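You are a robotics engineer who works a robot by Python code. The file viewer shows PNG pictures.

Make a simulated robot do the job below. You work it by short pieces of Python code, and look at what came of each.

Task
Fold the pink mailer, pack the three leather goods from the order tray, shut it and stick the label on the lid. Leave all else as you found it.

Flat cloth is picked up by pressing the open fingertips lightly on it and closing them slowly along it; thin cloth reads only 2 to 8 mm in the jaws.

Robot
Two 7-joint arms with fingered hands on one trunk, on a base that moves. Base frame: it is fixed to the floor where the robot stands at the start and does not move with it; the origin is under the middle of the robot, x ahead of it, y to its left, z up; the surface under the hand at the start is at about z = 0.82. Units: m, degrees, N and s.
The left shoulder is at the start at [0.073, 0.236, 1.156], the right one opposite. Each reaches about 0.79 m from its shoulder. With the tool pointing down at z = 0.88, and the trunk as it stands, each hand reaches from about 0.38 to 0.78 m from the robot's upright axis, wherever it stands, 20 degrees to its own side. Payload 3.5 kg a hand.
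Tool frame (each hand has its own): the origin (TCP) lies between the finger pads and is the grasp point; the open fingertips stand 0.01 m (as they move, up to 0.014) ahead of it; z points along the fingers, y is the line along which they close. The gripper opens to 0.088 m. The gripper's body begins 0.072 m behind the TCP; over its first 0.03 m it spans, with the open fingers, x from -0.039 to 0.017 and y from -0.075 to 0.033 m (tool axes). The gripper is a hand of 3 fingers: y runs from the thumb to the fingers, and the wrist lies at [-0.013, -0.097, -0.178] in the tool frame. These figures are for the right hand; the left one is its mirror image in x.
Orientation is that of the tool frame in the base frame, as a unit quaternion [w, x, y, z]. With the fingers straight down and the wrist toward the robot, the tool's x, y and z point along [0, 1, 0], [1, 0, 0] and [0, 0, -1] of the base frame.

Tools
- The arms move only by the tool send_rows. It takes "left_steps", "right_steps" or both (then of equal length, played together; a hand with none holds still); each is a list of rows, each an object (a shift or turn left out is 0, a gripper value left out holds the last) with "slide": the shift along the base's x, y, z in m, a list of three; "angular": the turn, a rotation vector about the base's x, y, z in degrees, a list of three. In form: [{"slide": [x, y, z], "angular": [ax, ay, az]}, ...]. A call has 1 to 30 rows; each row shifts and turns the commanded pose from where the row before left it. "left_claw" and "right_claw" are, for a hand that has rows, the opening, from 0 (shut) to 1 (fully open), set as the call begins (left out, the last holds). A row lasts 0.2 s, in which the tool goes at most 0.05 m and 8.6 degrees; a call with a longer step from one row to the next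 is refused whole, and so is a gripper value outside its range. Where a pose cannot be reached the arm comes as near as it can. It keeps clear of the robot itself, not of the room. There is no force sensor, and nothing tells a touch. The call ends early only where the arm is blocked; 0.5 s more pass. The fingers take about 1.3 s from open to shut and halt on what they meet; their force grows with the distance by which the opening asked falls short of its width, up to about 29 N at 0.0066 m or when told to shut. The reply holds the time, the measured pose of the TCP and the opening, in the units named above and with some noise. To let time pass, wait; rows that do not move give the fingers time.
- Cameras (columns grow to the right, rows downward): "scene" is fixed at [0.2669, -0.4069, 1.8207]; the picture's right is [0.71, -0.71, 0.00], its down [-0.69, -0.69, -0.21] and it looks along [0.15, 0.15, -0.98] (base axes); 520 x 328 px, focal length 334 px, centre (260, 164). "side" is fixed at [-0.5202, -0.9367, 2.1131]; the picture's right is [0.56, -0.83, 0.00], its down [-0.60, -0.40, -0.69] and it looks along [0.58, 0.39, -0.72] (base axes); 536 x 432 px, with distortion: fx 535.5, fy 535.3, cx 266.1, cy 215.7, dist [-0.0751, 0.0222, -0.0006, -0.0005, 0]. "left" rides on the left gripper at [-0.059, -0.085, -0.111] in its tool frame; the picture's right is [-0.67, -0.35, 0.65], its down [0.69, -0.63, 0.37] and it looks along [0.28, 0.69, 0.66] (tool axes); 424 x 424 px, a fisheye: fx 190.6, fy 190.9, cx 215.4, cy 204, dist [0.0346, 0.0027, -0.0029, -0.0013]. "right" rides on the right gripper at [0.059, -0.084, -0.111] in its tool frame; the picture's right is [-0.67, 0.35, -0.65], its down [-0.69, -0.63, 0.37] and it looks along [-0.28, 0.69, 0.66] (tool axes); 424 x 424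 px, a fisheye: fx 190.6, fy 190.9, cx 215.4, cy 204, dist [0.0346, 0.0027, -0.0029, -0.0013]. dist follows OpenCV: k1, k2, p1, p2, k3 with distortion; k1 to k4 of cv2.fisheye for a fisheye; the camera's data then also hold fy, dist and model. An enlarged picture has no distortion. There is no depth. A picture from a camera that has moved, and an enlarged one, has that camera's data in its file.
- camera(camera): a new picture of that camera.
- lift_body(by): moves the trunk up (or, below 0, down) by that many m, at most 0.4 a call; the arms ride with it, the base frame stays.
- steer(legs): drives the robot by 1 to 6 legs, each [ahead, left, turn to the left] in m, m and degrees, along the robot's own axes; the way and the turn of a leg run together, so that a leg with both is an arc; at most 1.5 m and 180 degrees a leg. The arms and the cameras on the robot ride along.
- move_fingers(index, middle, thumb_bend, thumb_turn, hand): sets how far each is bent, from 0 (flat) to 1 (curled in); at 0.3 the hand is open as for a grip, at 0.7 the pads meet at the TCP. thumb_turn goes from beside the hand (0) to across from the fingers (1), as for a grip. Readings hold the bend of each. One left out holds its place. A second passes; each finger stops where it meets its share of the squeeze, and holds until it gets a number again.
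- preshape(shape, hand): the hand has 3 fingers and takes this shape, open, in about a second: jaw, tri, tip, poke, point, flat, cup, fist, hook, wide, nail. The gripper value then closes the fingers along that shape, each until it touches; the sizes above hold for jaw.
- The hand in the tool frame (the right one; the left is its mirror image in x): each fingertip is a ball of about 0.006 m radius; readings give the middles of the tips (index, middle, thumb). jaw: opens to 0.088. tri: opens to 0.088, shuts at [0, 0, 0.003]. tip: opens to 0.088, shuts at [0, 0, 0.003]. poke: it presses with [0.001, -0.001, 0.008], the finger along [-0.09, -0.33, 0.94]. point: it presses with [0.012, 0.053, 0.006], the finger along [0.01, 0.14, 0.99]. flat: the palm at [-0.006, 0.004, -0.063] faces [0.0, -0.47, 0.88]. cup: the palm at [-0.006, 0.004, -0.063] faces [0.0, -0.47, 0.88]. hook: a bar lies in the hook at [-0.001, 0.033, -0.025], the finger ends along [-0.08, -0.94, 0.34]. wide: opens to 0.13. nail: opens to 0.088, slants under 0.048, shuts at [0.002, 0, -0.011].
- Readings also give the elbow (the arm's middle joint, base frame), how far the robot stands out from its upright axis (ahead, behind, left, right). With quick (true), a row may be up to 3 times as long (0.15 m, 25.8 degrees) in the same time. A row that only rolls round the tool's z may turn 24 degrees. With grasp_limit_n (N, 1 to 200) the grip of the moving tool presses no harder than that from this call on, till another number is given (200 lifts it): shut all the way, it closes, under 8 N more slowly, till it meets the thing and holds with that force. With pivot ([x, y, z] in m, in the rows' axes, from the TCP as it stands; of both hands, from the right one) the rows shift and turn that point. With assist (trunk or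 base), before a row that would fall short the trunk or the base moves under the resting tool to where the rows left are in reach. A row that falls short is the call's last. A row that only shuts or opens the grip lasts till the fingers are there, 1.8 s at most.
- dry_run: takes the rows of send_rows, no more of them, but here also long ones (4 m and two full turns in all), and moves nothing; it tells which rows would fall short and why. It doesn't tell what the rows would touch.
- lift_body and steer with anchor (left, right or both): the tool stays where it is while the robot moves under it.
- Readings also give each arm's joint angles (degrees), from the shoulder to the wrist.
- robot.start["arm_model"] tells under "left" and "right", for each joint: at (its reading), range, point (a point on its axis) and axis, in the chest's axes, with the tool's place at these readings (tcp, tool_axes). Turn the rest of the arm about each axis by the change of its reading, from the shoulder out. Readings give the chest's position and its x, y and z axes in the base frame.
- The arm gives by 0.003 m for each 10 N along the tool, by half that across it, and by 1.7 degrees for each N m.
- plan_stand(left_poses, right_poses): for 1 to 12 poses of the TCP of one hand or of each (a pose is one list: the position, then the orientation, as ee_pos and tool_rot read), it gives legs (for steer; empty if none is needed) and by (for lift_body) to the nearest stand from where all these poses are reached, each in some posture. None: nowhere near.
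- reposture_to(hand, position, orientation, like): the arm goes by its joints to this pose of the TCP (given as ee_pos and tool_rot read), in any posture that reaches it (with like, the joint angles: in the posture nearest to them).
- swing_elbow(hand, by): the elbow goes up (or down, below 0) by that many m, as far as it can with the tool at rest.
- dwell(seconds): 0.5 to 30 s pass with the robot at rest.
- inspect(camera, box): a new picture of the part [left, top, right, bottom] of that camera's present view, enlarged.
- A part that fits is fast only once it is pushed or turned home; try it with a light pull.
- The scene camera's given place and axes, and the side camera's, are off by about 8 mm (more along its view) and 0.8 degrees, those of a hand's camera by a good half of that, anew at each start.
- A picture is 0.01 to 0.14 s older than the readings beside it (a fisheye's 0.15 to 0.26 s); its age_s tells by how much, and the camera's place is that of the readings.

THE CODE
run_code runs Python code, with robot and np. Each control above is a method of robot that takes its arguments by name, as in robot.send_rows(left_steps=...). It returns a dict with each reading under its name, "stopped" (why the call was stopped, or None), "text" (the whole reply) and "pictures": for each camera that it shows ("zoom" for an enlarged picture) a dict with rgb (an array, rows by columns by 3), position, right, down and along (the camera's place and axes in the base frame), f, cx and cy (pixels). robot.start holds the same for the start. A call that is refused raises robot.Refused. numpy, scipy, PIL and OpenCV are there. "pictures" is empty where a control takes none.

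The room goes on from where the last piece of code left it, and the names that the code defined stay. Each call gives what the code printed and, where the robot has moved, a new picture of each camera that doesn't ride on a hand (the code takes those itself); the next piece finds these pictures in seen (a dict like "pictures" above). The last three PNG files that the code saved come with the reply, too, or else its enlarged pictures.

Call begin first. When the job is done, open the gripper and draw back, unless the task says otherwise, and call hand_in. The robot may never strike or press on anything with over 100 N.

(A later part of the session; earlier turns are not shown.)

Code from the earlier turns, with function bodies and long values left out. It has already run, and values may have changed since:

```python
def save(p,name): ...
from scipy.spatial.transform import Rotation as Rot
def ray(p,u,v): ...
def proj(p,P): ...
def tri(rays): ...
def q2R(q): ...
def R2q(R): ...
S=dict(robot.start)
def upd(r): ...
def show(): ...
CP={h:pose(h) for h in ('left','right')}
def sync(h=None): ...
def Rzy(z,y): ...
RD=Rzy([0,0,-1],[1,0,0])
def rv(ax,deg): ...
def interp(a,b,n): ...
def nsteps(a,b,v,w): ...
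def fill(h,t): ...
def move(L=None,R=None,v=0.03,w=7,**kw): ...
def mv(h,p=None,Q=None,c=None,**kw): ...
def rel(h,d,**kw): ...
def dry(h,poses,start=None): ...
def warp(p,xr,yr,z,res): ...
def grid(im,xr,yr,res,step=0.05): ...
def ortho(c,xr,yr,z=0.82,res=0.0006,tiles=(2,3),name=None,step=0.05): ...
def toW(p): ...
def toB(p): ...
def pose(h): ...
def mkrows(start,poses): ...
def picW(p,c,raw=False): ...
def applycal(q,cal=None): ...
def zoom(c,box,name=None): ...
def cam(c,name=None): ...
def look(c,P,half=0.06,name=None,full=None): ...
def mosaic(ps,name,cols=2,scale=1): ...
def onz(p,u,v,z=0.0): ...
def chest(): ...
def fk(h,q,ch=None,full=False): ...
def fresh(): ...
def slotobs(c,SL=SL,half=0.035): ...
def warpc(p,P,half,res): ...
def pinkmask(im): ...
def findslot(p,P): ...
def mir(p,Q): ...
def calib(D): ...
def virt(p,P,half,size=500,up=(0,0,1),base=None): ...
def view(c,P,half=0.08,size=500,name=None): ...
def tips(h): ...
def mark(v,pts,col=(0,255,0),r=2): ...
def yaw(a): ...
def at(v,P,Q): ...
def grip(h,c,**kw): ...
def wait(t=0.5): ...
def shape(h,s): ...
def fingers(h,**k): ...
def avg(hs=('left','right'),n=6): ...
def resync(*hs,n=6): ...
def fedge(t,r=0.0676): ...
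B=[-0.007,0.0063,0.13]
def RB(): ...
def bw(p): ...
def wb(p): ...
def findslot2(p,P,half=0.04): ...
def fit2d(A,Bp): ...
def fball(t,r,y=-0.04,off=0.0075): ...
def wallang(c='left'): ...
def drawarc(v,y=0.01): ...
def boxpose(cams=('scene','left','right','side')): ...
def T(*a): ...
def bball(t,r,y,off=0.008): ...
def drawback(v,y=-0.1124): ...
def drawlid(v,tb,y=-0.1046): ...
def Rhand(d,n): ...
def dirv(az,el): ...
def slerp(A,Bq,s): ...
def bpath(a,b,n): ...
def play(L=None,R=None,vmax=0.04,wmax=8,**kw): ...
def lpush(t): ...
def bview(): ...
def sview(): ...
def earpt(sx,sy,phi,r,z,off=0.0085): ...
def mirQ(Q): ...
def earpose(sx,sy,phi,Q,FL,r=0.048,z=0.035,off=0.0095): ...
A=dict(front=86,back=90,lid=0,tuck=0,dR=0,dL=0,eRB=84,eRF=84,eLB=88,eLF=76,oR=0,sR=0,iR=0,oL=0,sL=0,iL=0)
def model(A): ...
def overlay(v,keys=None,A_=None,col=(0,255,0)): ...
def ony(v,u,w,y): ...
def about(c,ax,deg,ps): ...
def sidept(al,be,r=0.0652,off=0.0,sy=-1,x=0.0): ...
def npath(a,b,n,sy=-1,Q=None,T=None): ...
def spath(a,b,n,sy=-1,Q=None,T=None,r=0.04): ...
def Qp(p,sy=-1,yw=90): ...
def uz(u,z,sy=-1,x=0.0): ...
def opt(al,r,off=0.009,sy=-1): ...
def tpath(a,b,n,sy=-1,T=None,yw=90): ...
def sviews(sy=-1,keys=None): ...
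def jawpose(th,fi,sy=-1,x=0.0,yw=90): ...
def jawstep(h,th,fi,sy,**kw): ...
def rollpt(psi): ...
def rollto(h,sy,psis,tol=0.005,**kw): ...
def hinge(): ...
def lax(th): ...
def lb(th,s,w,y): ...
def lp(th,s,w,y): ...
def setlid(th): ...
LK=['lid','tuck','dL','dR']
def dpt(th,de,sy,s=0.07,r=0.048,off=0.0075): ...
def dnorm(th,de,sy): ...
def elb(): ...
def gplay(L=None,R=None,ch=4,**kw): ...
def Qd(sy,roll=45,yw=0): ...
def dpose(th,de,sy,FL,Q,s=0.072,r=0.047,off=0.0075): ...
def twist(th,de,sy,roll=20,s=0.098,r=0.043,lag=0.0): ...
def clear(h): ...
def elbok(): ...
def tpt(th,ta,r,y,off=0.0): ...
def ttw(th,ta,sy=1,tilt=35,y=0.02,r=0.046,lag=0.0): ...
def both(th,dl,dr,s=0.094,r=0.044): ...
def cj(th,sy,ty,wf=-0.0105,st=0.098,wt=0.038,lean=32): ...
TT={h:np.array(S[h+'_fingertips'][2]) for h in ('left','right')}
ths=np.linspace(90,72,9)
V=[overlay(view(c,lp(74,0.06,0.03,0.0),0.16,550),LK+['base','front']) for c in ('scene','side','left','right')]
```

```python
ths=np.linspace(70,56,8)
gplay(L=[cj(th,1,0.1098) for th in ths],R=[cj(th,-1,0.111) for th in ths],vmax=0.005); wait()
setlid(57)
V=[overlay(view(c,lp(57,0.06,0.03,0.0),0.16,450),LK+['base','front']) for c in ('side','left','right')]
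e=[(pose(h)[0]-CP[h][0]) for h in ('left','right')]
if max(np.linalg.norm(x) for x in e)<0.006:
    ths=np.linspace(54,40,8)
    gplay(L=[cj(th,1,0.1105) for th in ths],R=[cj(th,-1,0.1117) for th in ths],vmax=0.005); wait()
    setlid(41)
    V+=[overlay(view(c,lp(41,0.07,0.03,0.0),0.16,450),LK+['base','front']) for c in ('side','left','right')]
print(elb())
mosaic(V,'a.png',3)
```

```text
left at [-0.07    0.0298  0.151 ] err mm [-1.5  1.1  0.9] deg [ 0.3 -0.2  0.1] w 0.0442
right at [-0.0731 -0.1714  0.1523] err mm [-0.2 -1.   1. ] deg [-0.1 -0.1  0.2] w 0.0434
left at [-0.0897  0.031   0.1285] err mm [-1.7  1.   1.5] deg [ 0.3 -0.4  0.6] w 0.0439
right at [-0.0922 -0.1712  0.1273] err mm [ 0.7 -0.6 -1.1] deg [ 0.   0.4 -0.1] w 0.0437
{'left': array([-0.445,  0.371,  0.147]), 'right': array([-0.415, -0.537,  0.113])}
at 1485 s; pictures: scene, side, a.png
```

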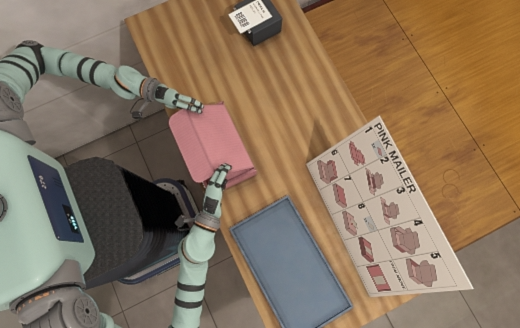

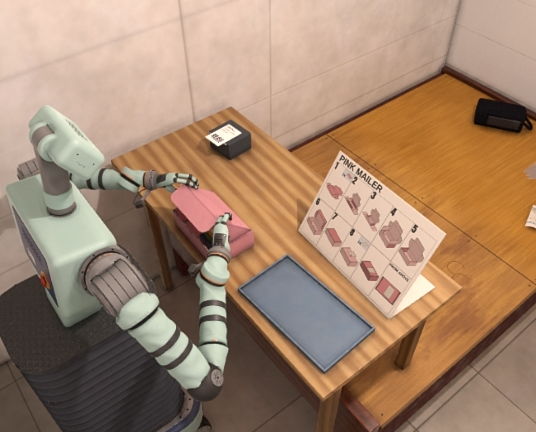

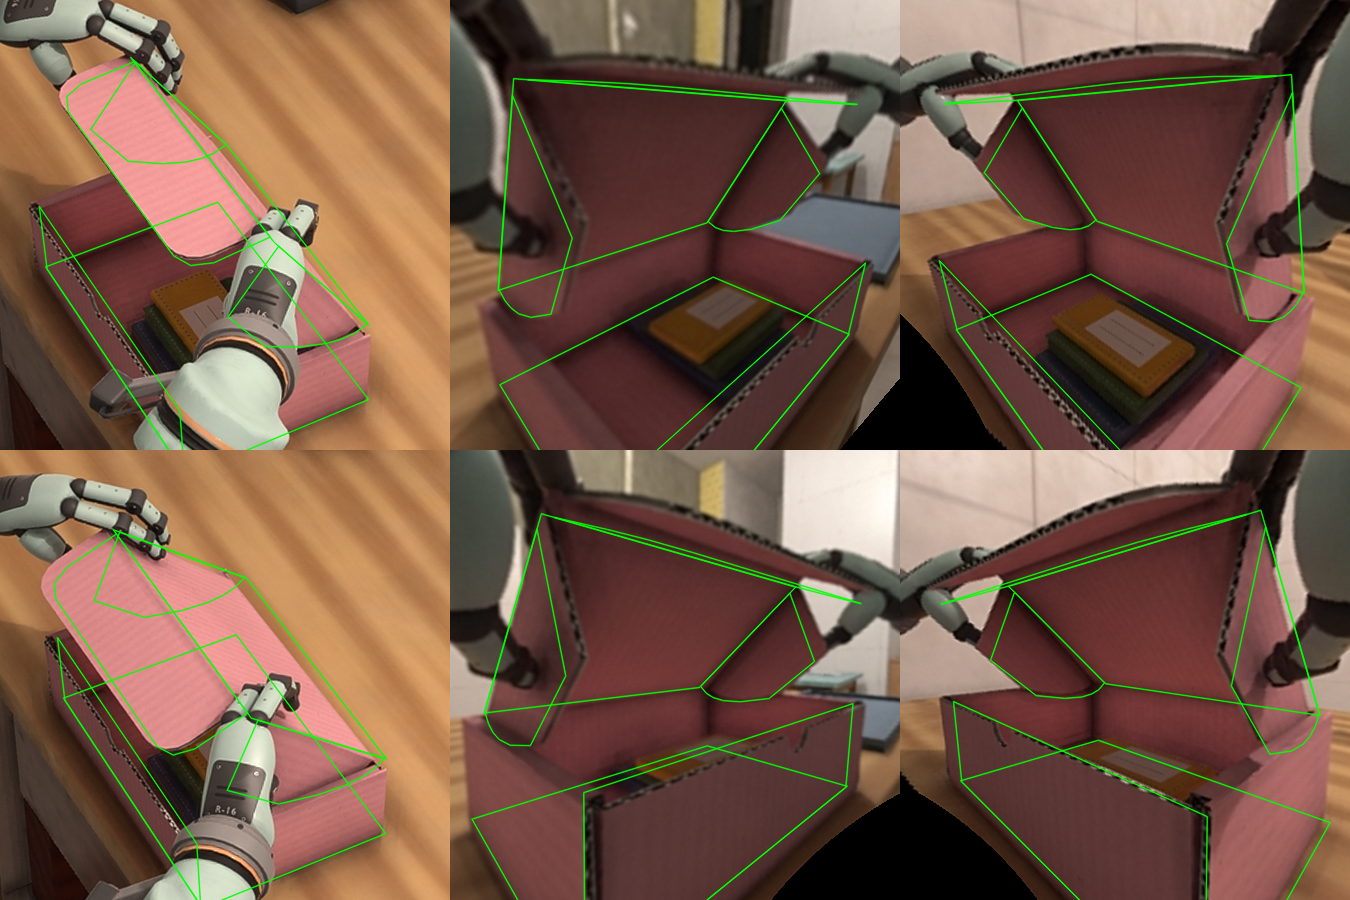

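```python
ths=np.linspace(38,32,4)
gplay(L=[cj(th,1,0.112) for th in ths],R=[cj(th,-1,0.1135) for th in ths],vmax=0.005); wait()
gplay(L=interp(CP['left'],cj(32,1,0.121),3),R=interp(CP['right'],cj(32,-1,0.122),3)); wait()
B[:]=[-0.081,-0.070,-1.6]; setlid(34); A['dL']=A['dR']=89
V=[overlay(view(c,lp(34,0.08,0.03,0.0),0.16,450),LK+['base','front']) for c in ('scene','side','right')]
ths=np.linspace(34,44,5)
gplay(L=[cj(th,1,0.121) for th in ths],R=[cj(th,-1,0.122) for th in ths],vmax=0.004); wait(1.0)
V+=[overlay(view(c,lp(34,0.08,0.03,0.0),0.16,450),LK+['base','front']) for c in ('scene','side','right')]
mosaic(V,'a.png',3)
```

```text
left at [-0.0974  0.0327  0.1142] err mm [-2.3  1.   0.6] deg [-0.  -0.1  0.4] w 0.0442
right at [-0.0991 -0.1726  0.1159] err mm [ 1.2 -0.4  0.8] deg [ 0.4 -0.   0.1] w 0.0439
left at [-0.0944  0.0407  0.1148] err mm [ 0.5 -0.1  1.2] deg [ 0.1 -0.1  0.6] w 0.0442
right at [-0.0999 -0.1813  0.1161] err mm [ 0.6 -0.7  1. ] deg [0.2 0.1 0. ] w 0.044
left at [-0.0893  0.0408  0.1337] err mm [-0.3  0.4  0.4] deg [ 0.2 -0.2  0.3] w 0.0444
right at [-0.0932 -0.1823  0.1352] err mm [ 1.1 -1.3  0.5] deg [-0.  -0.1 -0.2] w 0.0439
at 1492 s; pictures: scene, side, a.png
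```

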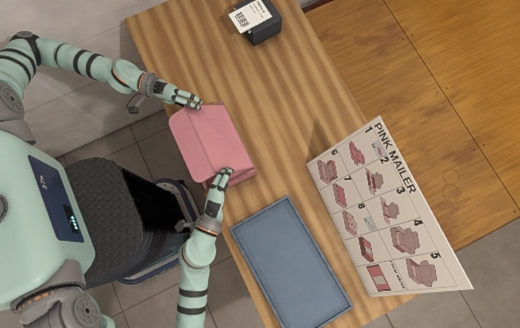

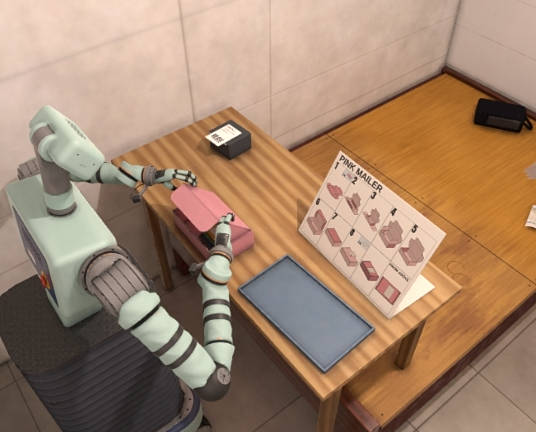

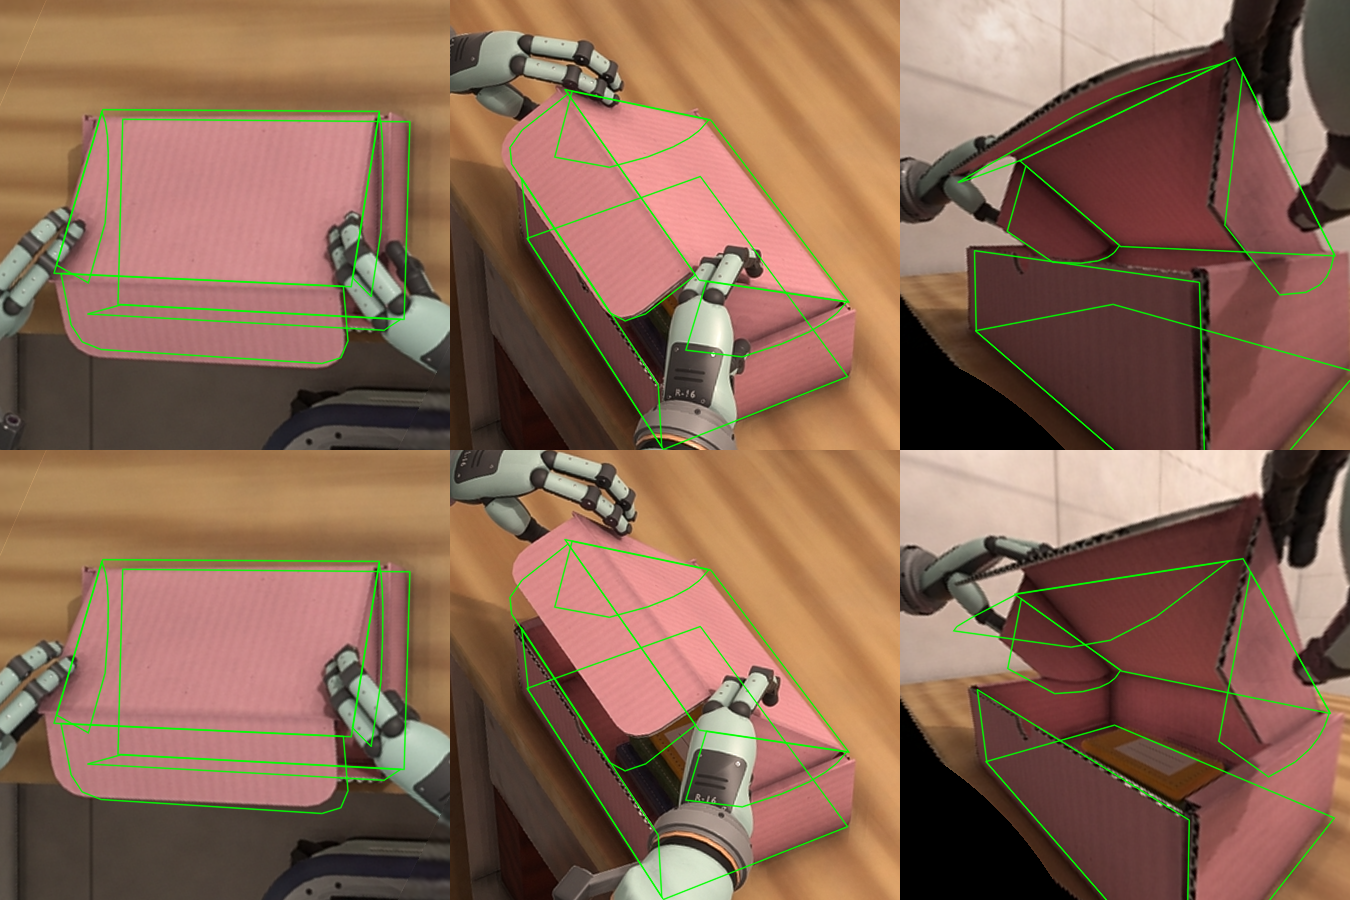

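```python
ths=np.linspace(46,58,6)
gplay(L=[cj(th,1,0.122) for th in ths],R=[cj(th,-1,0.123) for th in ths],vmax=0.004); wait(2.0)
setlid(54); A['dL']=A['dR']=87
V=[overlay(view(c,lp(50,0.08,0.03,0.0),0.16,550),LK+['base','front']) for c in ('scene','side','left','right')]
mosaic(V,'a.png',2)
```

```text
left at [-0.0711  0.0434  0.1528] err mm [-0.3  2.5  0.2] deg [ 0.3 -0.4  0.1] w 0.0444
right at [-0.0747 -0.1847  0.1535] err mm [ 1.1 -2.2 -0.3] deg [-0.1  0.1 -0.3] w 0.0439
at 1497 s; pictures: scene, side, a.png
```

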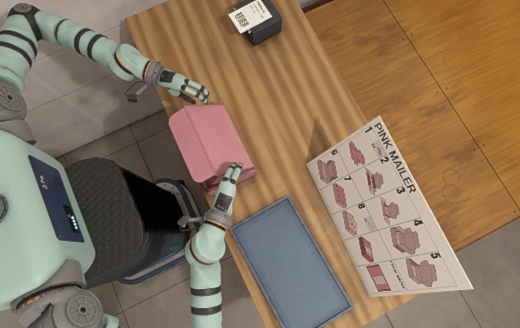

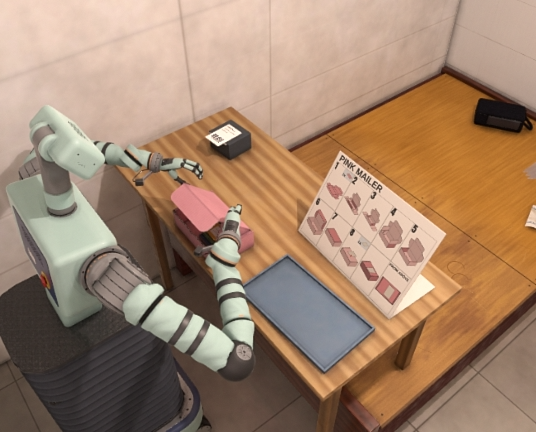

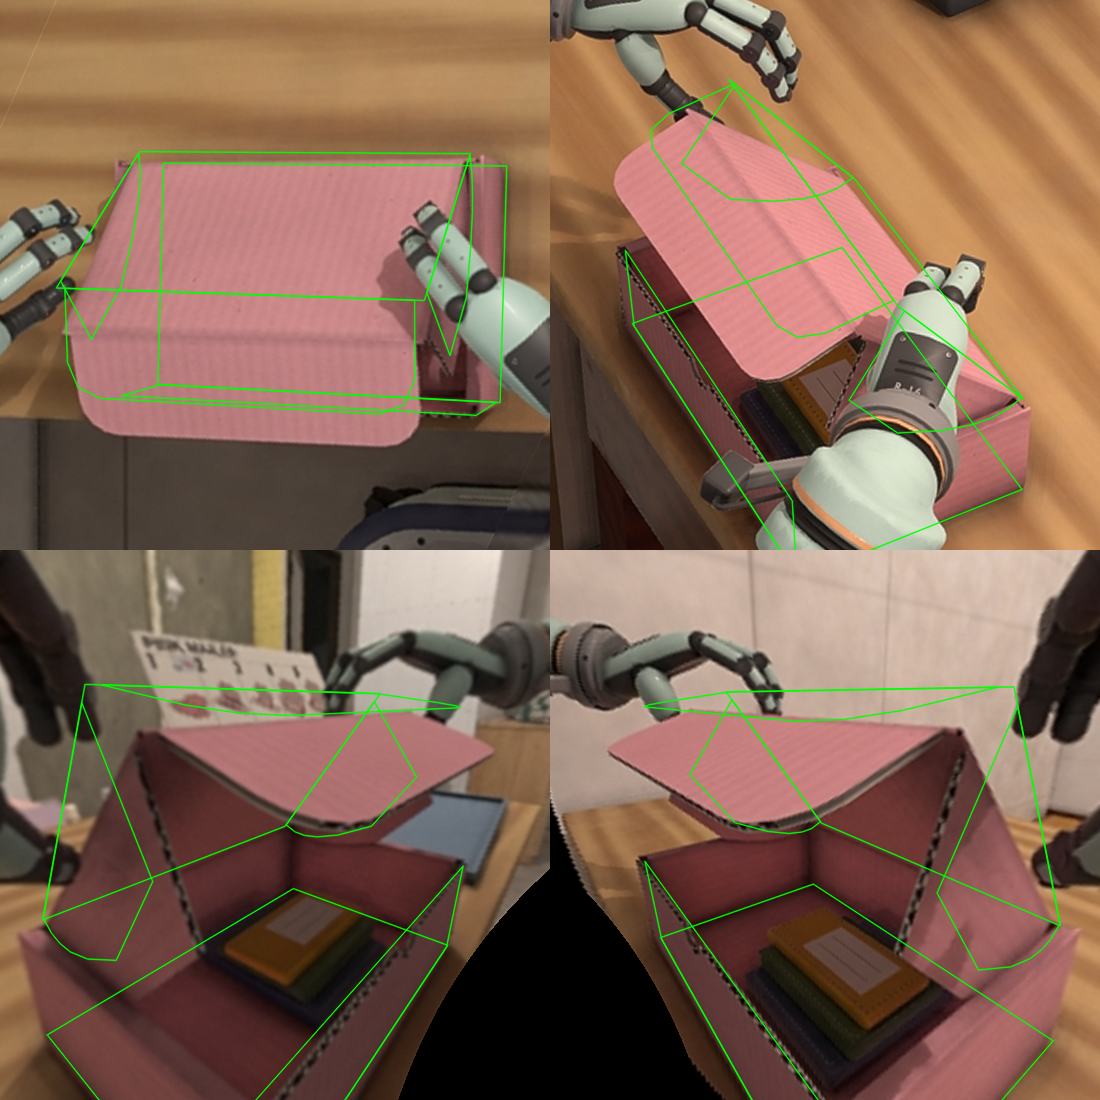

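```python
B[:]=[-0.083,-0.070,-1.7]; setlid(44); A['dL']=A['dR']=88.5
gplay(L=interp(CP['left'],(CP['left'][0]+[0,0.04,0.04],CP['left'][1]),3),R=interp(CP['right'],(CP['right'][0]+[0,-0.04,0.04],CP['right'][1]),3))
def tj(th,ta,y=0.02,r=0.036,roll=30,sep=0.057):
    t=wb(tpt(th,ta,r,y,0.0075))
    ss=np.linspace(0.08,0.14,121); F=np.array([lb(th,s,-0.0075,y) for s in ss]); f=F[np.argmin(abs(np.linalg.norm(F-t,axis=1)-sep))]
    el=np.degrees(np.arctan2(f[2]-t[2],f[0]-t[0]))
    Q=RB()*rv([0,1,0],-el)*rv([1,0,0],roll)*RD
    return at(TT['right'],bw(t),Q)
path=[(50,52),(44,56),(38,60),(33,64),(32,75),(31,86),(30,98),(26,98),(22,98),(18,96)]
for roll in (15,30,45):
    print(roll,dry('right',[(tj(50,52,roll=roll)[0]+[0,0,0.04],tj(50,52,roll=roll)[1])]+[tj(a,b,roll=roll) for a,b in path]).split('\n')[0])
QB=RB()*rv([0,1,0],6)*yaw(-90)*RD
print(QB.apply([0,0,1]),dry('left',[(bw([0.10,0.06,0.15]),QB),(bw([0.10,0.045,0.04]),QB),(bw([0.087,0.045,0.04]),QB)]).split('\n')[0])
V=[overlay(view(c,lp(44,0.08,0.03,0.0),0.16,550),LK+['base','front']) for c in ('scene','side','left','right')]
mosaic(V,'a.png',2)
```

```text
left at [-0.0717  0.0813  0.1939] err mm [-1.   0.4  1.3] deg [ 0.3 -0.4  0.1] w 0.0444
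right at [-0.0756 -0.2239  0.194 ] err mm [ 0.2 -1.4  0.2] deg [ 0.   0.1 -0.2] w 0.0439
15 every row is in reach
30 every row is in reach
45 every row is in reach
[-0.1045  0.0031 -0.9945] every row is in reach
at 1498 s; pictures: scene, side, a.png
```

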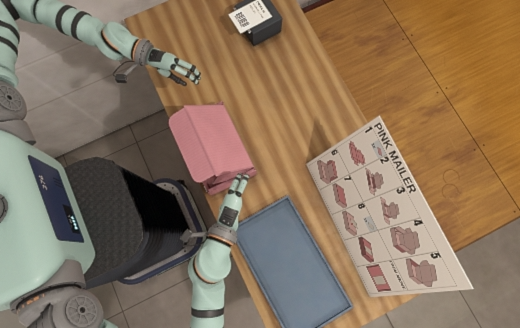

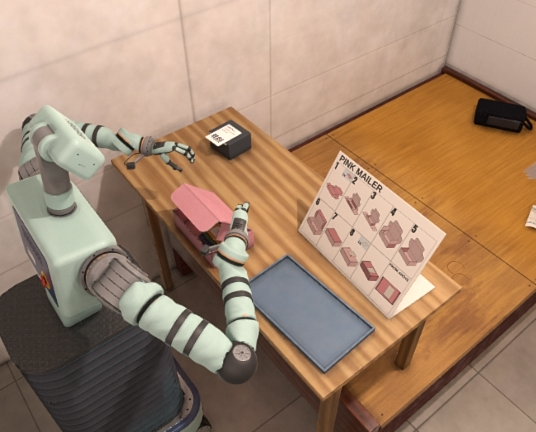

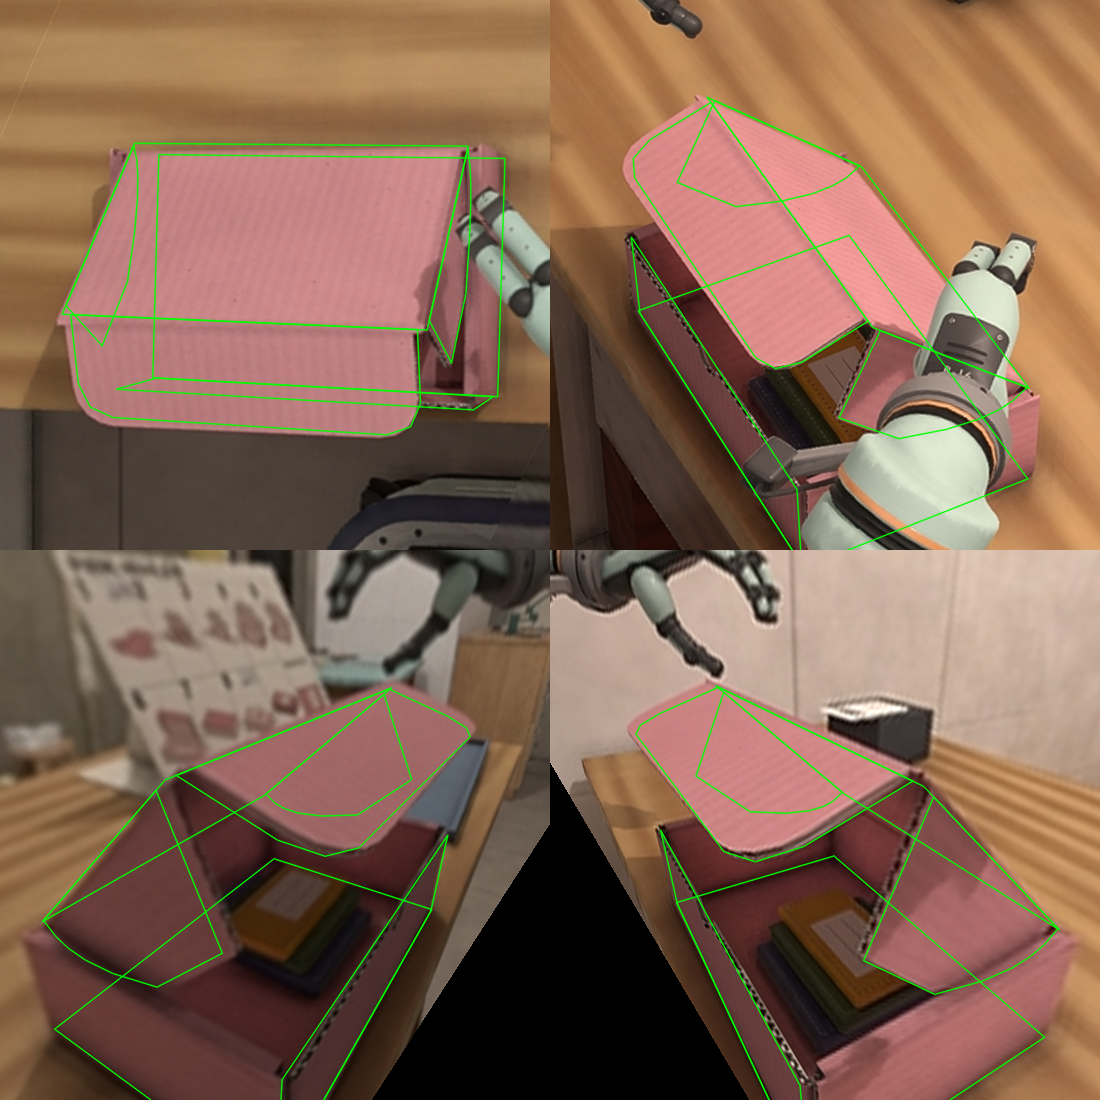

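```python
B[:]=[-0.084,-0.069,-1.7]; A['tuck']=60
QB=RB()*rv([0,1,0],6)*yaw(-87)*RD
gplay(L=interp(CP['left'],(bw([0.10,0.12,0.19]),QB),8),lc=1.0)
gplay(L=interp(CP['left'],(bw([0.105,0.047,0.12]),QB),4))
gplay(L=interp(CP['left'],(bw([0.098,0.047,0.04]),QB),5)); resync('left',n=3); print(elb())
mv('left',bw([0.0865,0.047,0.04]),QB,v=0.004); print(wb(tips('left')).round(4))
t0=tj(50,52)
gplay(R=interp(CP['right'],(t0[0]+[0,-0.06,0.05],t0[1]),7),rc=0.51)
gplay(R=interp(CP['right'],(t0[0]+[0,0,0.015],t0[1]),4)); wait(); resync('right',n=3); print(elb(),S['right_fingertips'])
V=[overlay(view(c,lp(44,0.08,0.03,0.0),0.16,550),LK+['base','front']) for c in ('scene','side','left','right')]
mosaic(V,'a.png',2)
```

```text
left at [0.0211 0.0484 0.1907] err mm [1.6 0.4 0.7] deg [ 0.1 -0.4 -0.1] w 0.086
left at [ 0.0218 -0.0265  0.1213] err mm [-0.5 -1.4  1.3] deg [ 0.1 -0.4 -0.1] w 0.086
left at [ 0.0165 -0.0257  0.0406] err mm [ 1.1 -0.7  0.6] deg [ 0.1 -0.2 -0.1] w 0.086
left resync mm [ 0.9 -0.7  1.1] sd [0. 0. 0.]
{'left': array([-0.172,  0.187,  0.377]), 'right': array([-0.365, -0.607,  0.25 ])}
left at [ 0.0038 -0.0253  0.0389] err mm [-0.  -0.7 -1.1] deg [-0.  -0.4 -0.1] w 0.086
[[ 0.0835 -0.0034  0.037 ]
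 [ 0.097  -0.0028  0.0341]
 [ 0.0831  0.0962  0.0383]]
right at [-0.1072 -0.1102  0.2278] err mm [-0.6  0.  -1.5] deg [-0.   0.1 -0.3] w 0.0445
right at [-0.1066 -0.0506  0.1931] err mm [ 0.  -0.3 -1.2] deg [-0.1  0.1 -0.1] w 0.0445
right resync mm [ 0.2 -0.4 -1.3] sd [0. 0. 0.]
{'left': array([-0.173,  0.194,  0.385]), 'right': array([-0.186, -0.432,  0.322])} [[0.005, 0.0278, 0.0028], [-0.0093, 0.0284, 0.0027], [-0.0002, -0.0283, 0.0028]]
at 1517 s; pictures: scene, side, a.png
```

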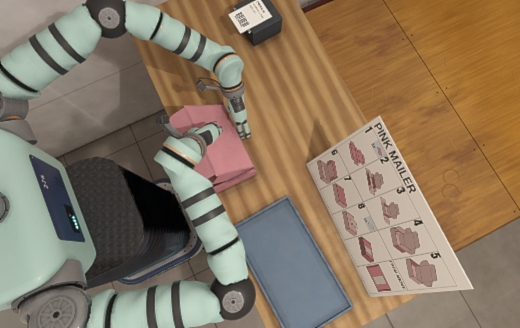

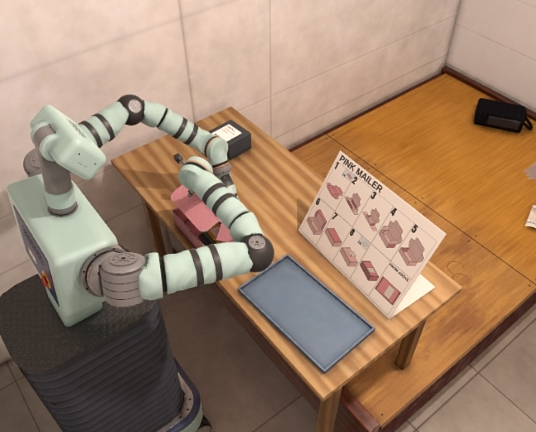

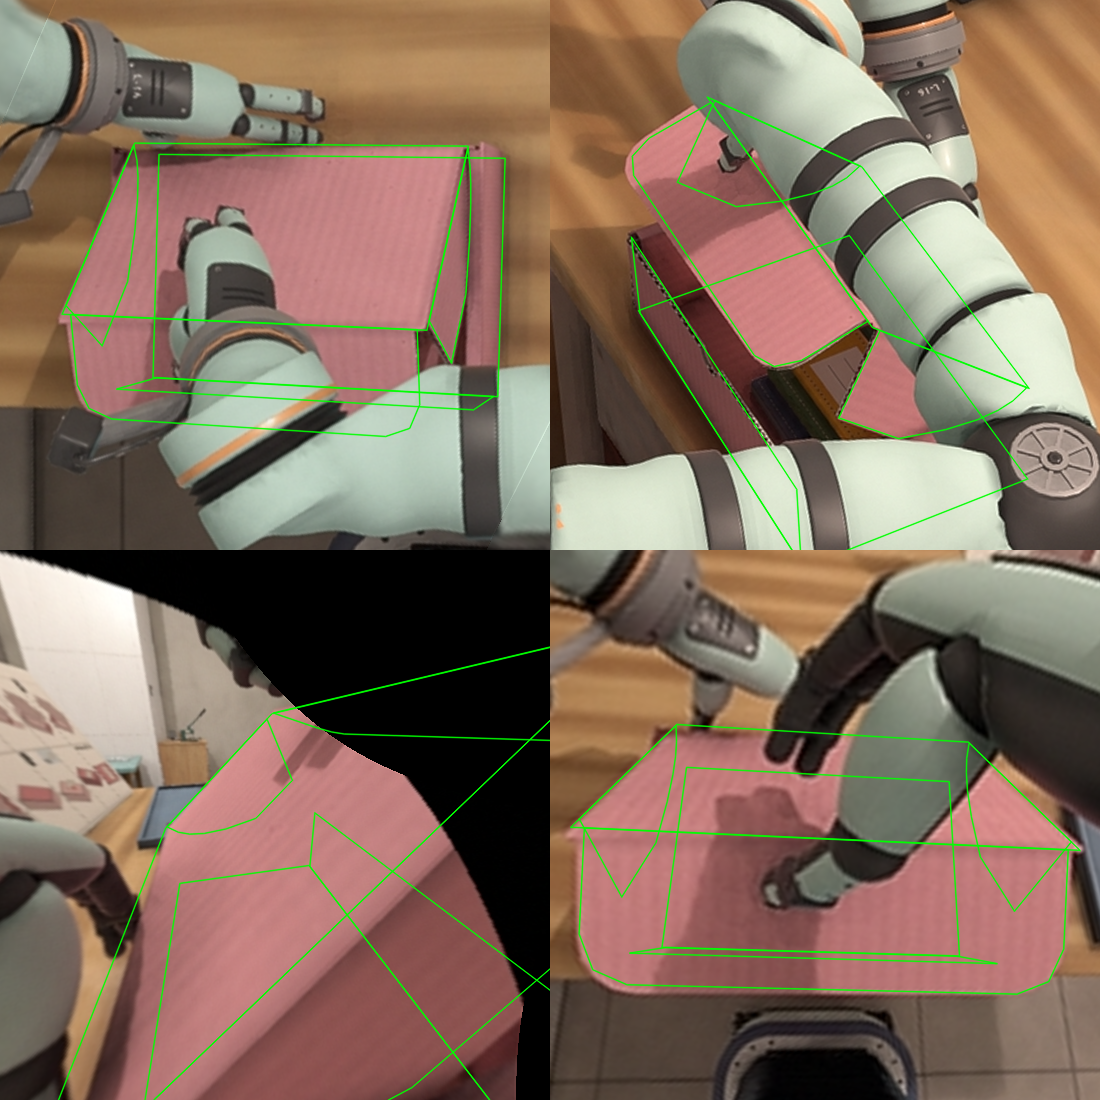

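```python
def tj(th,ta,y=0.02,r=0.036,roll=30,sep=0.057):
    t=wb(tpt(th,ta,r,y,0.0075))
    ss=np.linspace(0.08,0.142,125); F=np.array([lb(th,s,-0.0115,y) for s in ss]); f=F[np.argmin(abs(np.linalg.norm(F-t,axis=1)-sep))]
    el=np.degrees(np.arctan2(f[2]-t[2],f[0]-t[0]))
    Q=RB()*rv([0,1,0],-el)*rv([1,0,0],roll)*RD
    return at(TT['right'],bw(t),Q)
TT['right']=np.array(S['right_fingertips'][2])
gplay(R=[tj(a,b) for a,b in [(50,52),(44,56),(40,58),(36,60),(33,63),(32.5,70),(32,77),(31.5,84),(31,91),(30.5,98)]],ch=3,vmax=0.005,wmax=4); wait()
print(wb(tips('right')).round(4),wb(tips('left')).round(4),elb())
setlid(30.5); A['tuck']=95
V=[overlay(view(c,lp(30,0.12,0.04,0.0),0.13,550),LK+['base','front']) for c in ('scene','side','right')]
V+=[view('side',bw([-0.07,-0.09,0.08]),0.04,550)]
mosaic(V,'a.png',2)
```

```text
right at [-0.1288 -0.05    0.128 ] err mm [-2.2 -1.1  1.5] deg [0.2 0.  0.4] w 0.045
[[-0.0204  0.0244  0.1415]
 [-0.0169  0.0127  0.1336]
 [-0.0701  0.0188  0.1146]] [[ 0.0832 -0.0022  0.0386]
 [ 0.0967 -0.0016  0.0357]
 [ 0.0826  0.0974  0.0399]] {'left': array([-0.175,  0.193,  0.385]), 'right': array([-0.21 , -0.422,  0.217])}
at 1524 s; pictures: scene, side, a.png
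```

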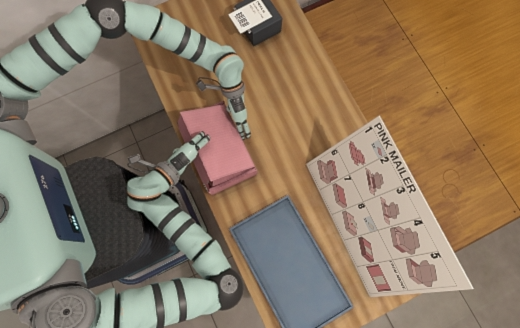

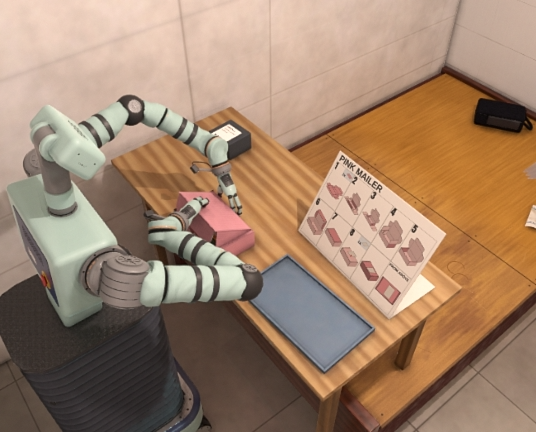

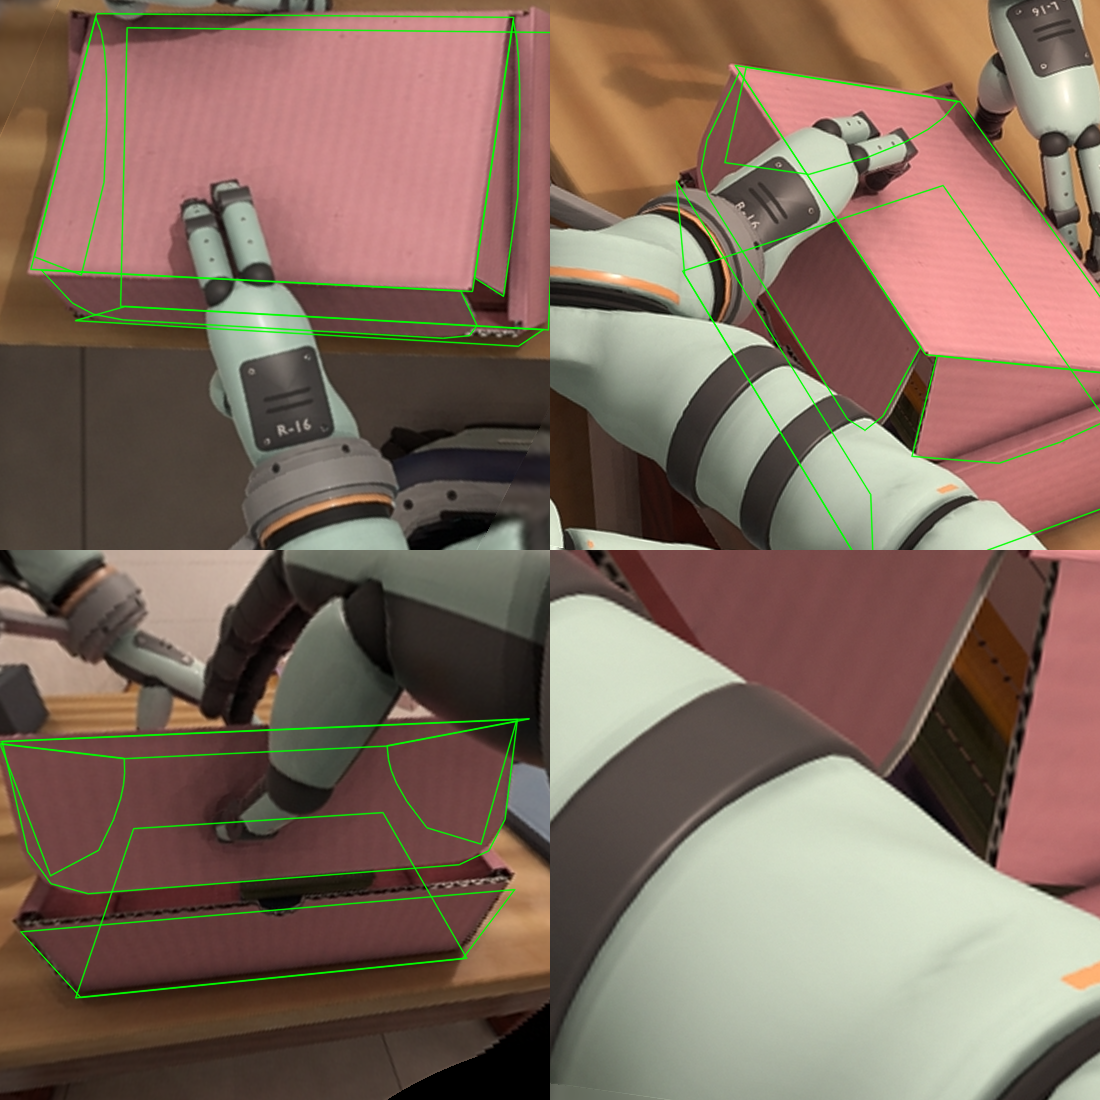

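```python
gplay(R=[tj(a,b) for a,b in [(29.5,101),(28,103)]],vmax=0.003,wmax=3); wait()
print(wb(tips('right')).round(4))
setlid(28); A['tuck']=100; A['front']=90
V=[overlay(view('scene',bw([-0.07,-0.08,0.075]),0.04,500),['tuck','front']),view('scene',bw([-0.07,-0.08,0.075]),0.04,500),view('scene',bw([-0.07,0.08,0.075]),0.04,500),
   view('right',bw([-0.072,-0.08,0.075]),0.04,500),view('right',bw([-0.072,0.08,0.075]),0.04,500),view('side',bw([-0.07,-0.05,0.08]),0.06,500)]
mosaic(V,'a.png',3)
```

```text
right at [-0.1274 -0.049   0.1198] err mm [-1.2 -0.1  0.1] deg [0.1 0.3 0.3] w 0.0446
[[-0.0197  0.0246  0.1334]
 [-0.0158  0.0128  0.1257]
 [-0.0681  0.0198  0.1038]]
at 1528 s; pictures: scene, side, a.png
```

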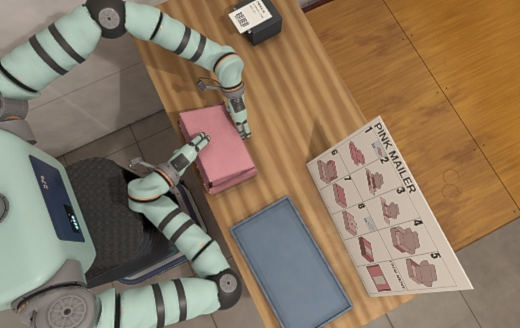

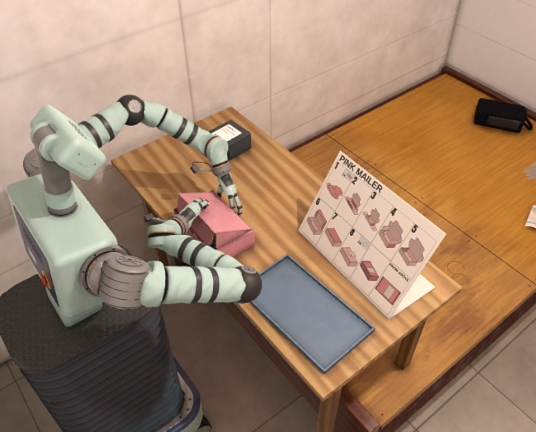

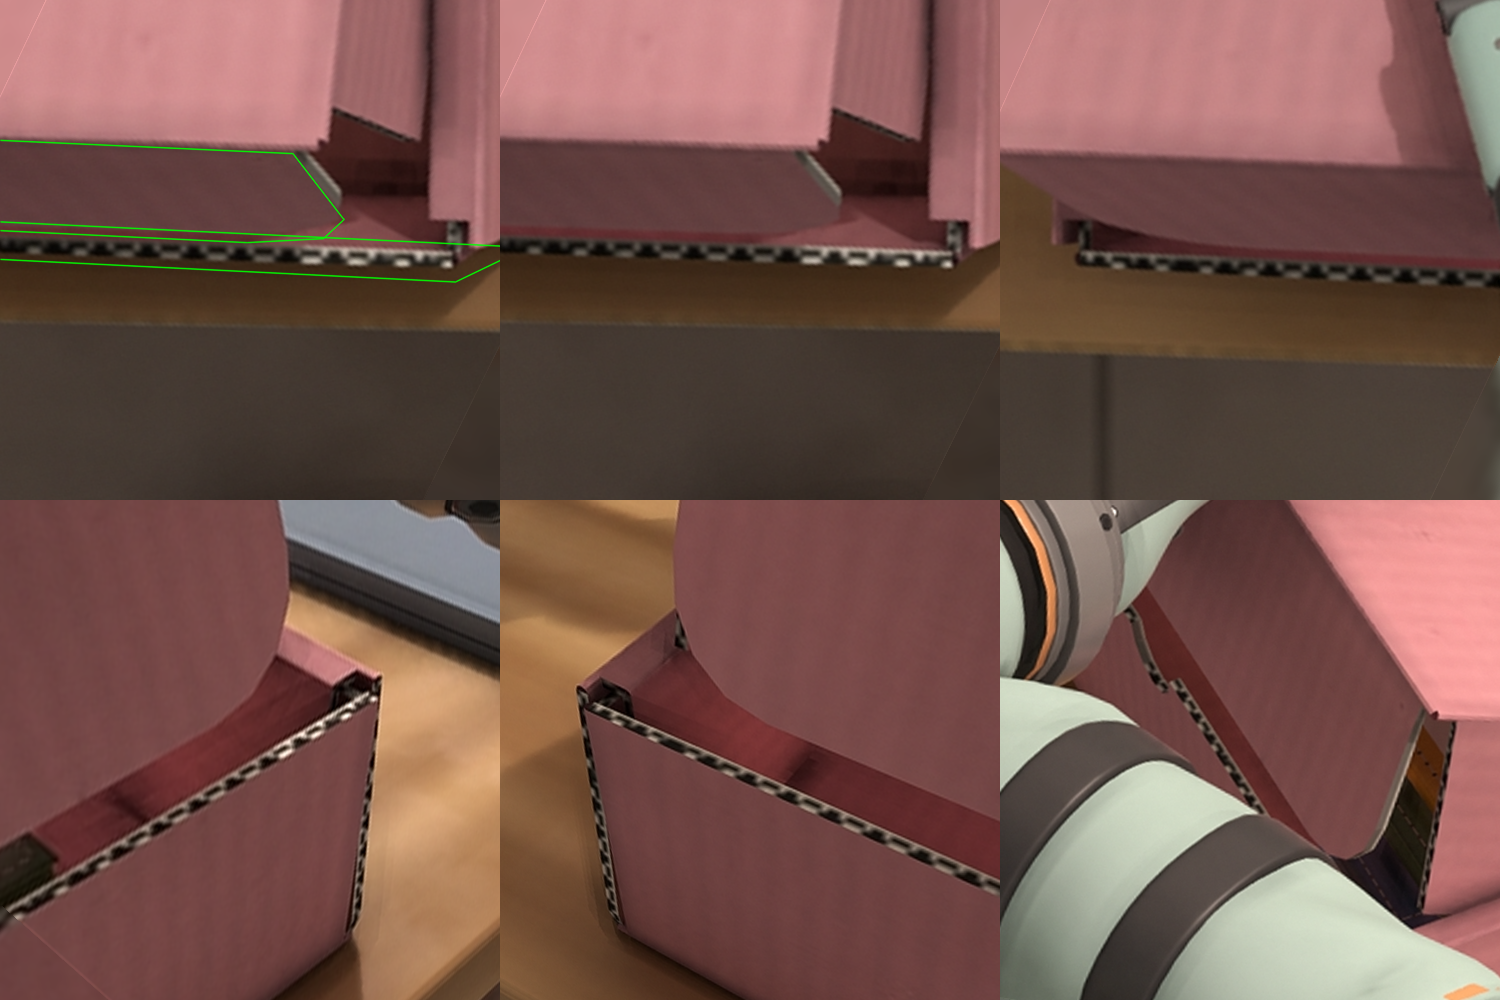

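```python
gplay(R=[tj(a,b) for a,b in [(26.5,103),(25,103),(23.5,103),(22,102.5),(20.5,101.5)]],vmax=0.003,wmax=3); wait()
print(wb(tips('right')).round(4),elb())
V=[view('scene',bw([-0.07,-0.07,0.075]),0.05,500),view('right',bw([-0.072,0.0,0.075]),0.12,500),view('side',bw([-0.07,-0.05,0.07]),0.07,500)]
mosaic(V,'a.png',3)
```

```text
right at [-0.133  -0.0505  0.1045] err mm [-0.4 -1.7  0.5] deg [0.1 0.4 0.3] w 0.0447
[[-0.0275  0.0227  0.1213]
 [-0.0215  0.0119  0.1162]
 [-0.0724  0.0177  0.084 ]] {'left': array([-0.175,  0.193,  0.385]), 'right': array([-0.224, -0.421,  0.188])}
at 1534 s; pictures: scene, side, a.png
```

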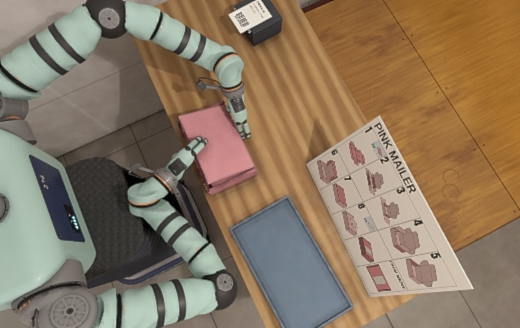

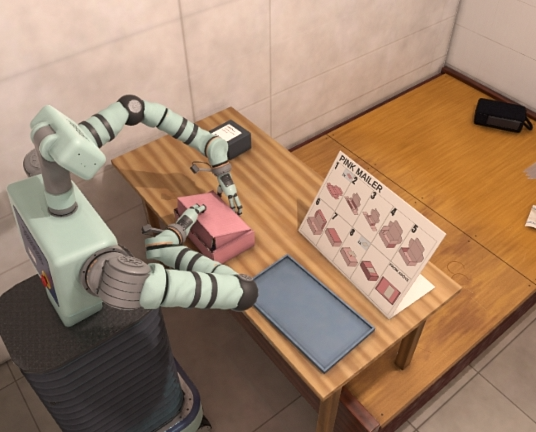

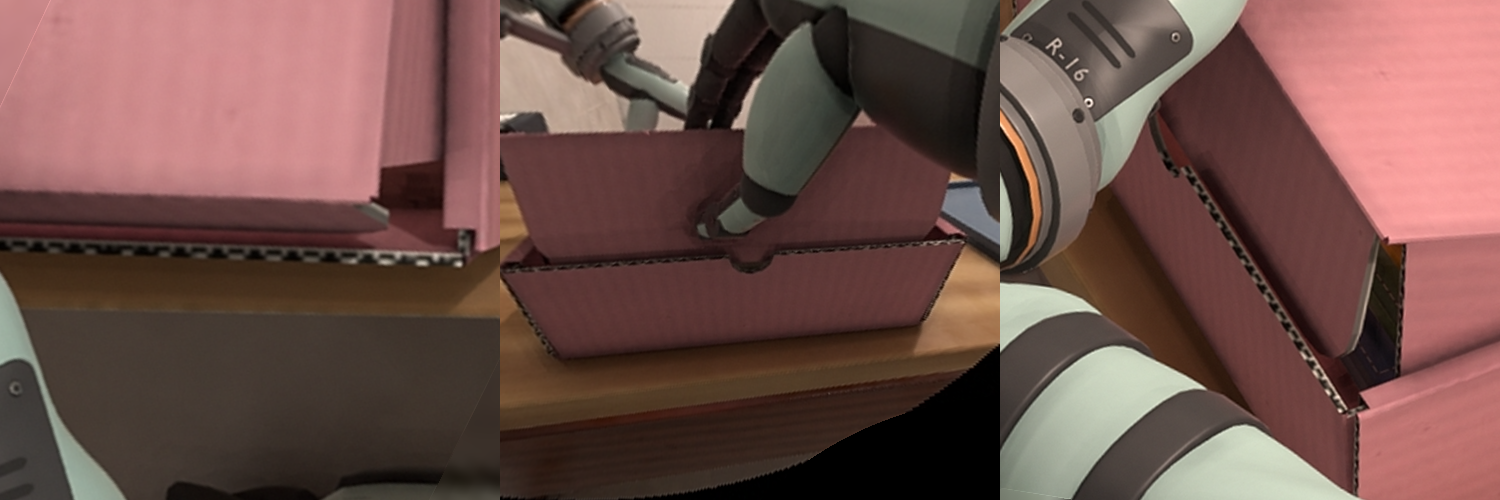

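```python
MT_=np.array(S['right_fingertips'][1]); p,Q=CP['right']; f0=wb(p+Q.apply(MT_)); print(f0)
Qf=RB()*rv([0,1,0],-8)*rv([1,0,0],8)*RD
A['back']=89
seq=[at(MT_,bw(f0+np.array([-0.001,0,-0.004])*k),slerp(Q,Qf,k)) for k in np.linspace(0.125,1,8)] if True else None
gplay(R=seq,vmax=0.008,wmax=5); wait(); print(wb(tips('right')).round(4))
V=[view('side',bw([-0.04,-0.02,0.07]),0.14,500)]
f1=f0+[-0.001,0,-0.004]
gplay(R=[at(MT_,bw([np.interp(z,[0.077,0.095,f1[2]],[-0.033,-0.029,f1[0]]),f1[1]*z/f1[2],z]),Qf) for z in np.linspace(f1[2],0.081,8)[1:]],vmax=0.005); wait(); print(wb(tips('right')).round(4))
V+=[view('side',bw([-0.04,-0.02,0.07]),0.14,500),view('right',bw([-0.05,0.0,0.07]),0.13,500)]
mosaic(V,'a.png',3)
```

```text
[-0.0212  0.0137  0.1158]
right at [-0.1332 -0.0471  0.115 ] err mm [ 2.2 -0.9  2.2] deg [-0.1 -0.2  0.3] w 0.0452
[[-0.0221  0.0265  0.1158]
 [-0.0218  0.0117  0.1144]
 [-0.0779  0.0204  0.1074]]
right at [-0.1434 -0.0508  0.0828] err mm [ 2.1 -1.1  0.9] deg [-0.  -0.1  0.3] w 0.0452
[[-0.0327  0.0222  0.084 ]
 [-0.032   0.0077  0.0815]
 [-0.0885  0.0161  0.0756]]
at 1544 s; pictures: scene, side, a.png
```

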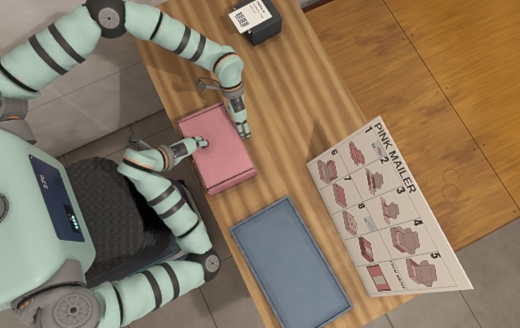

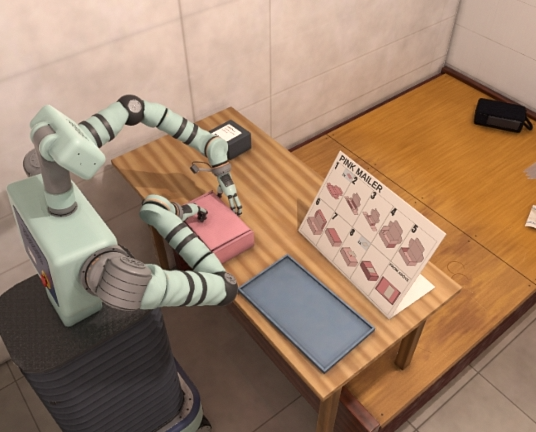

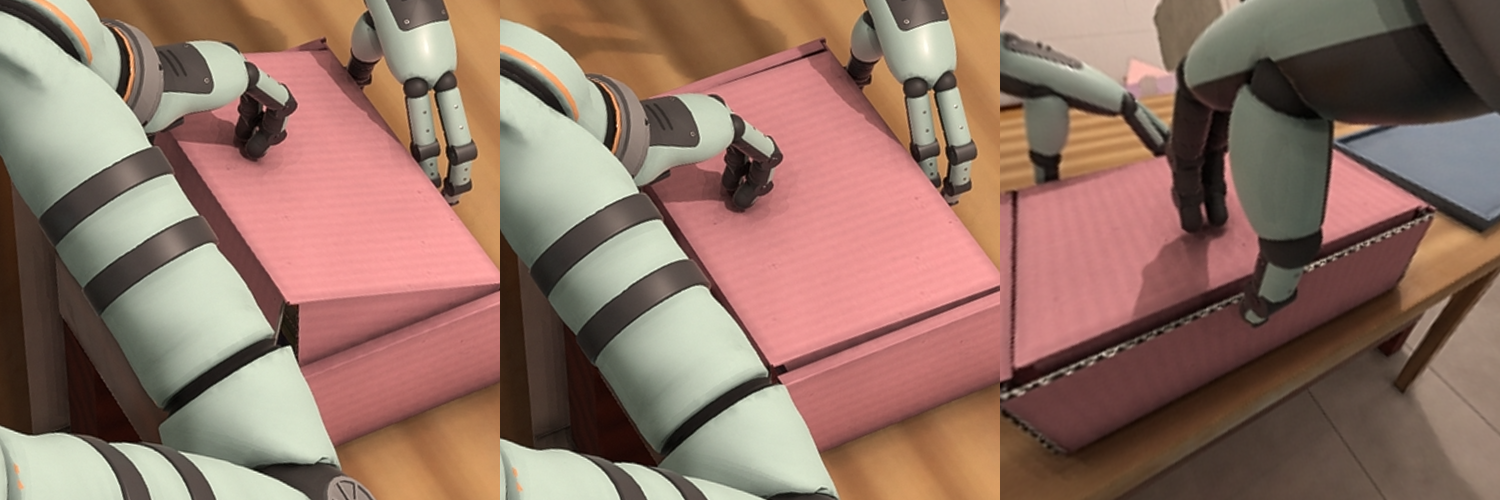

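```python
for z in [0.077,0.074,0.071,0.069]:
    mv('right',*at(MT_,bw([-0.034,0.009,z]),Qf),v=0.002); wait(); print(z,wb(tips('right'))[1].round(4))
    if pose('right')[0][2]-CP['right'][0][2]>0.004: break
V=[view('side',bw([-0.04,-0.03,0.07]),0.12,500),view('right',bw([-0.06,0.0,0.07]),0.12,500)]
wait(3.0)
mv('right',*at(MT_,bw([-0.034,0.009,0.085]),Qf),v=0.002); wait(1.0)
V+=[view('side',bw([-0.04,-0.03,0.07]),0.12,500),view('right',bw([-0.06,0.0,0.07]),0.12,500)]
mosaic(V,'a.png',2)
```

```text
right at [-0.1461 -0.0526  0.0802] err mm [ 1.3 -2.1  2.3] deg [-0.  -0.1  0.3] w 0.0457
0.077 [-0.0332  0.0059  0.08  ]
right at [-0.1457 -0.0506  0.0775] err mm [ 1.7 -0.   2.6] deg [-0.  -0.1  0.3] w 0.0452
0.074 [-0.0346  0.0076  0.0779]
right at [-0.1465 -0.0522  0.0733] err mm [ 0.9 -1.7  1.4] deg [-0.  -0.2  0.3] w 0.0458
0.071 [-0.0349  0.0074  0.0748]
right at [-0.1477 -0.0521  0.0747] err mm [-0.3 -1.6  4.8] deg [-0.1 -0.7  0.1] w 0.045
0.069 [-0.0353  0.0069  0.0744]
right at [-0.1467 -0.0504  0.0858] err mm [ 0.7  0.2 -0.1] deg [-0.  -0.1  0.3] w 0.0454
at 1558 s; pictures: scene, side, a.png
```

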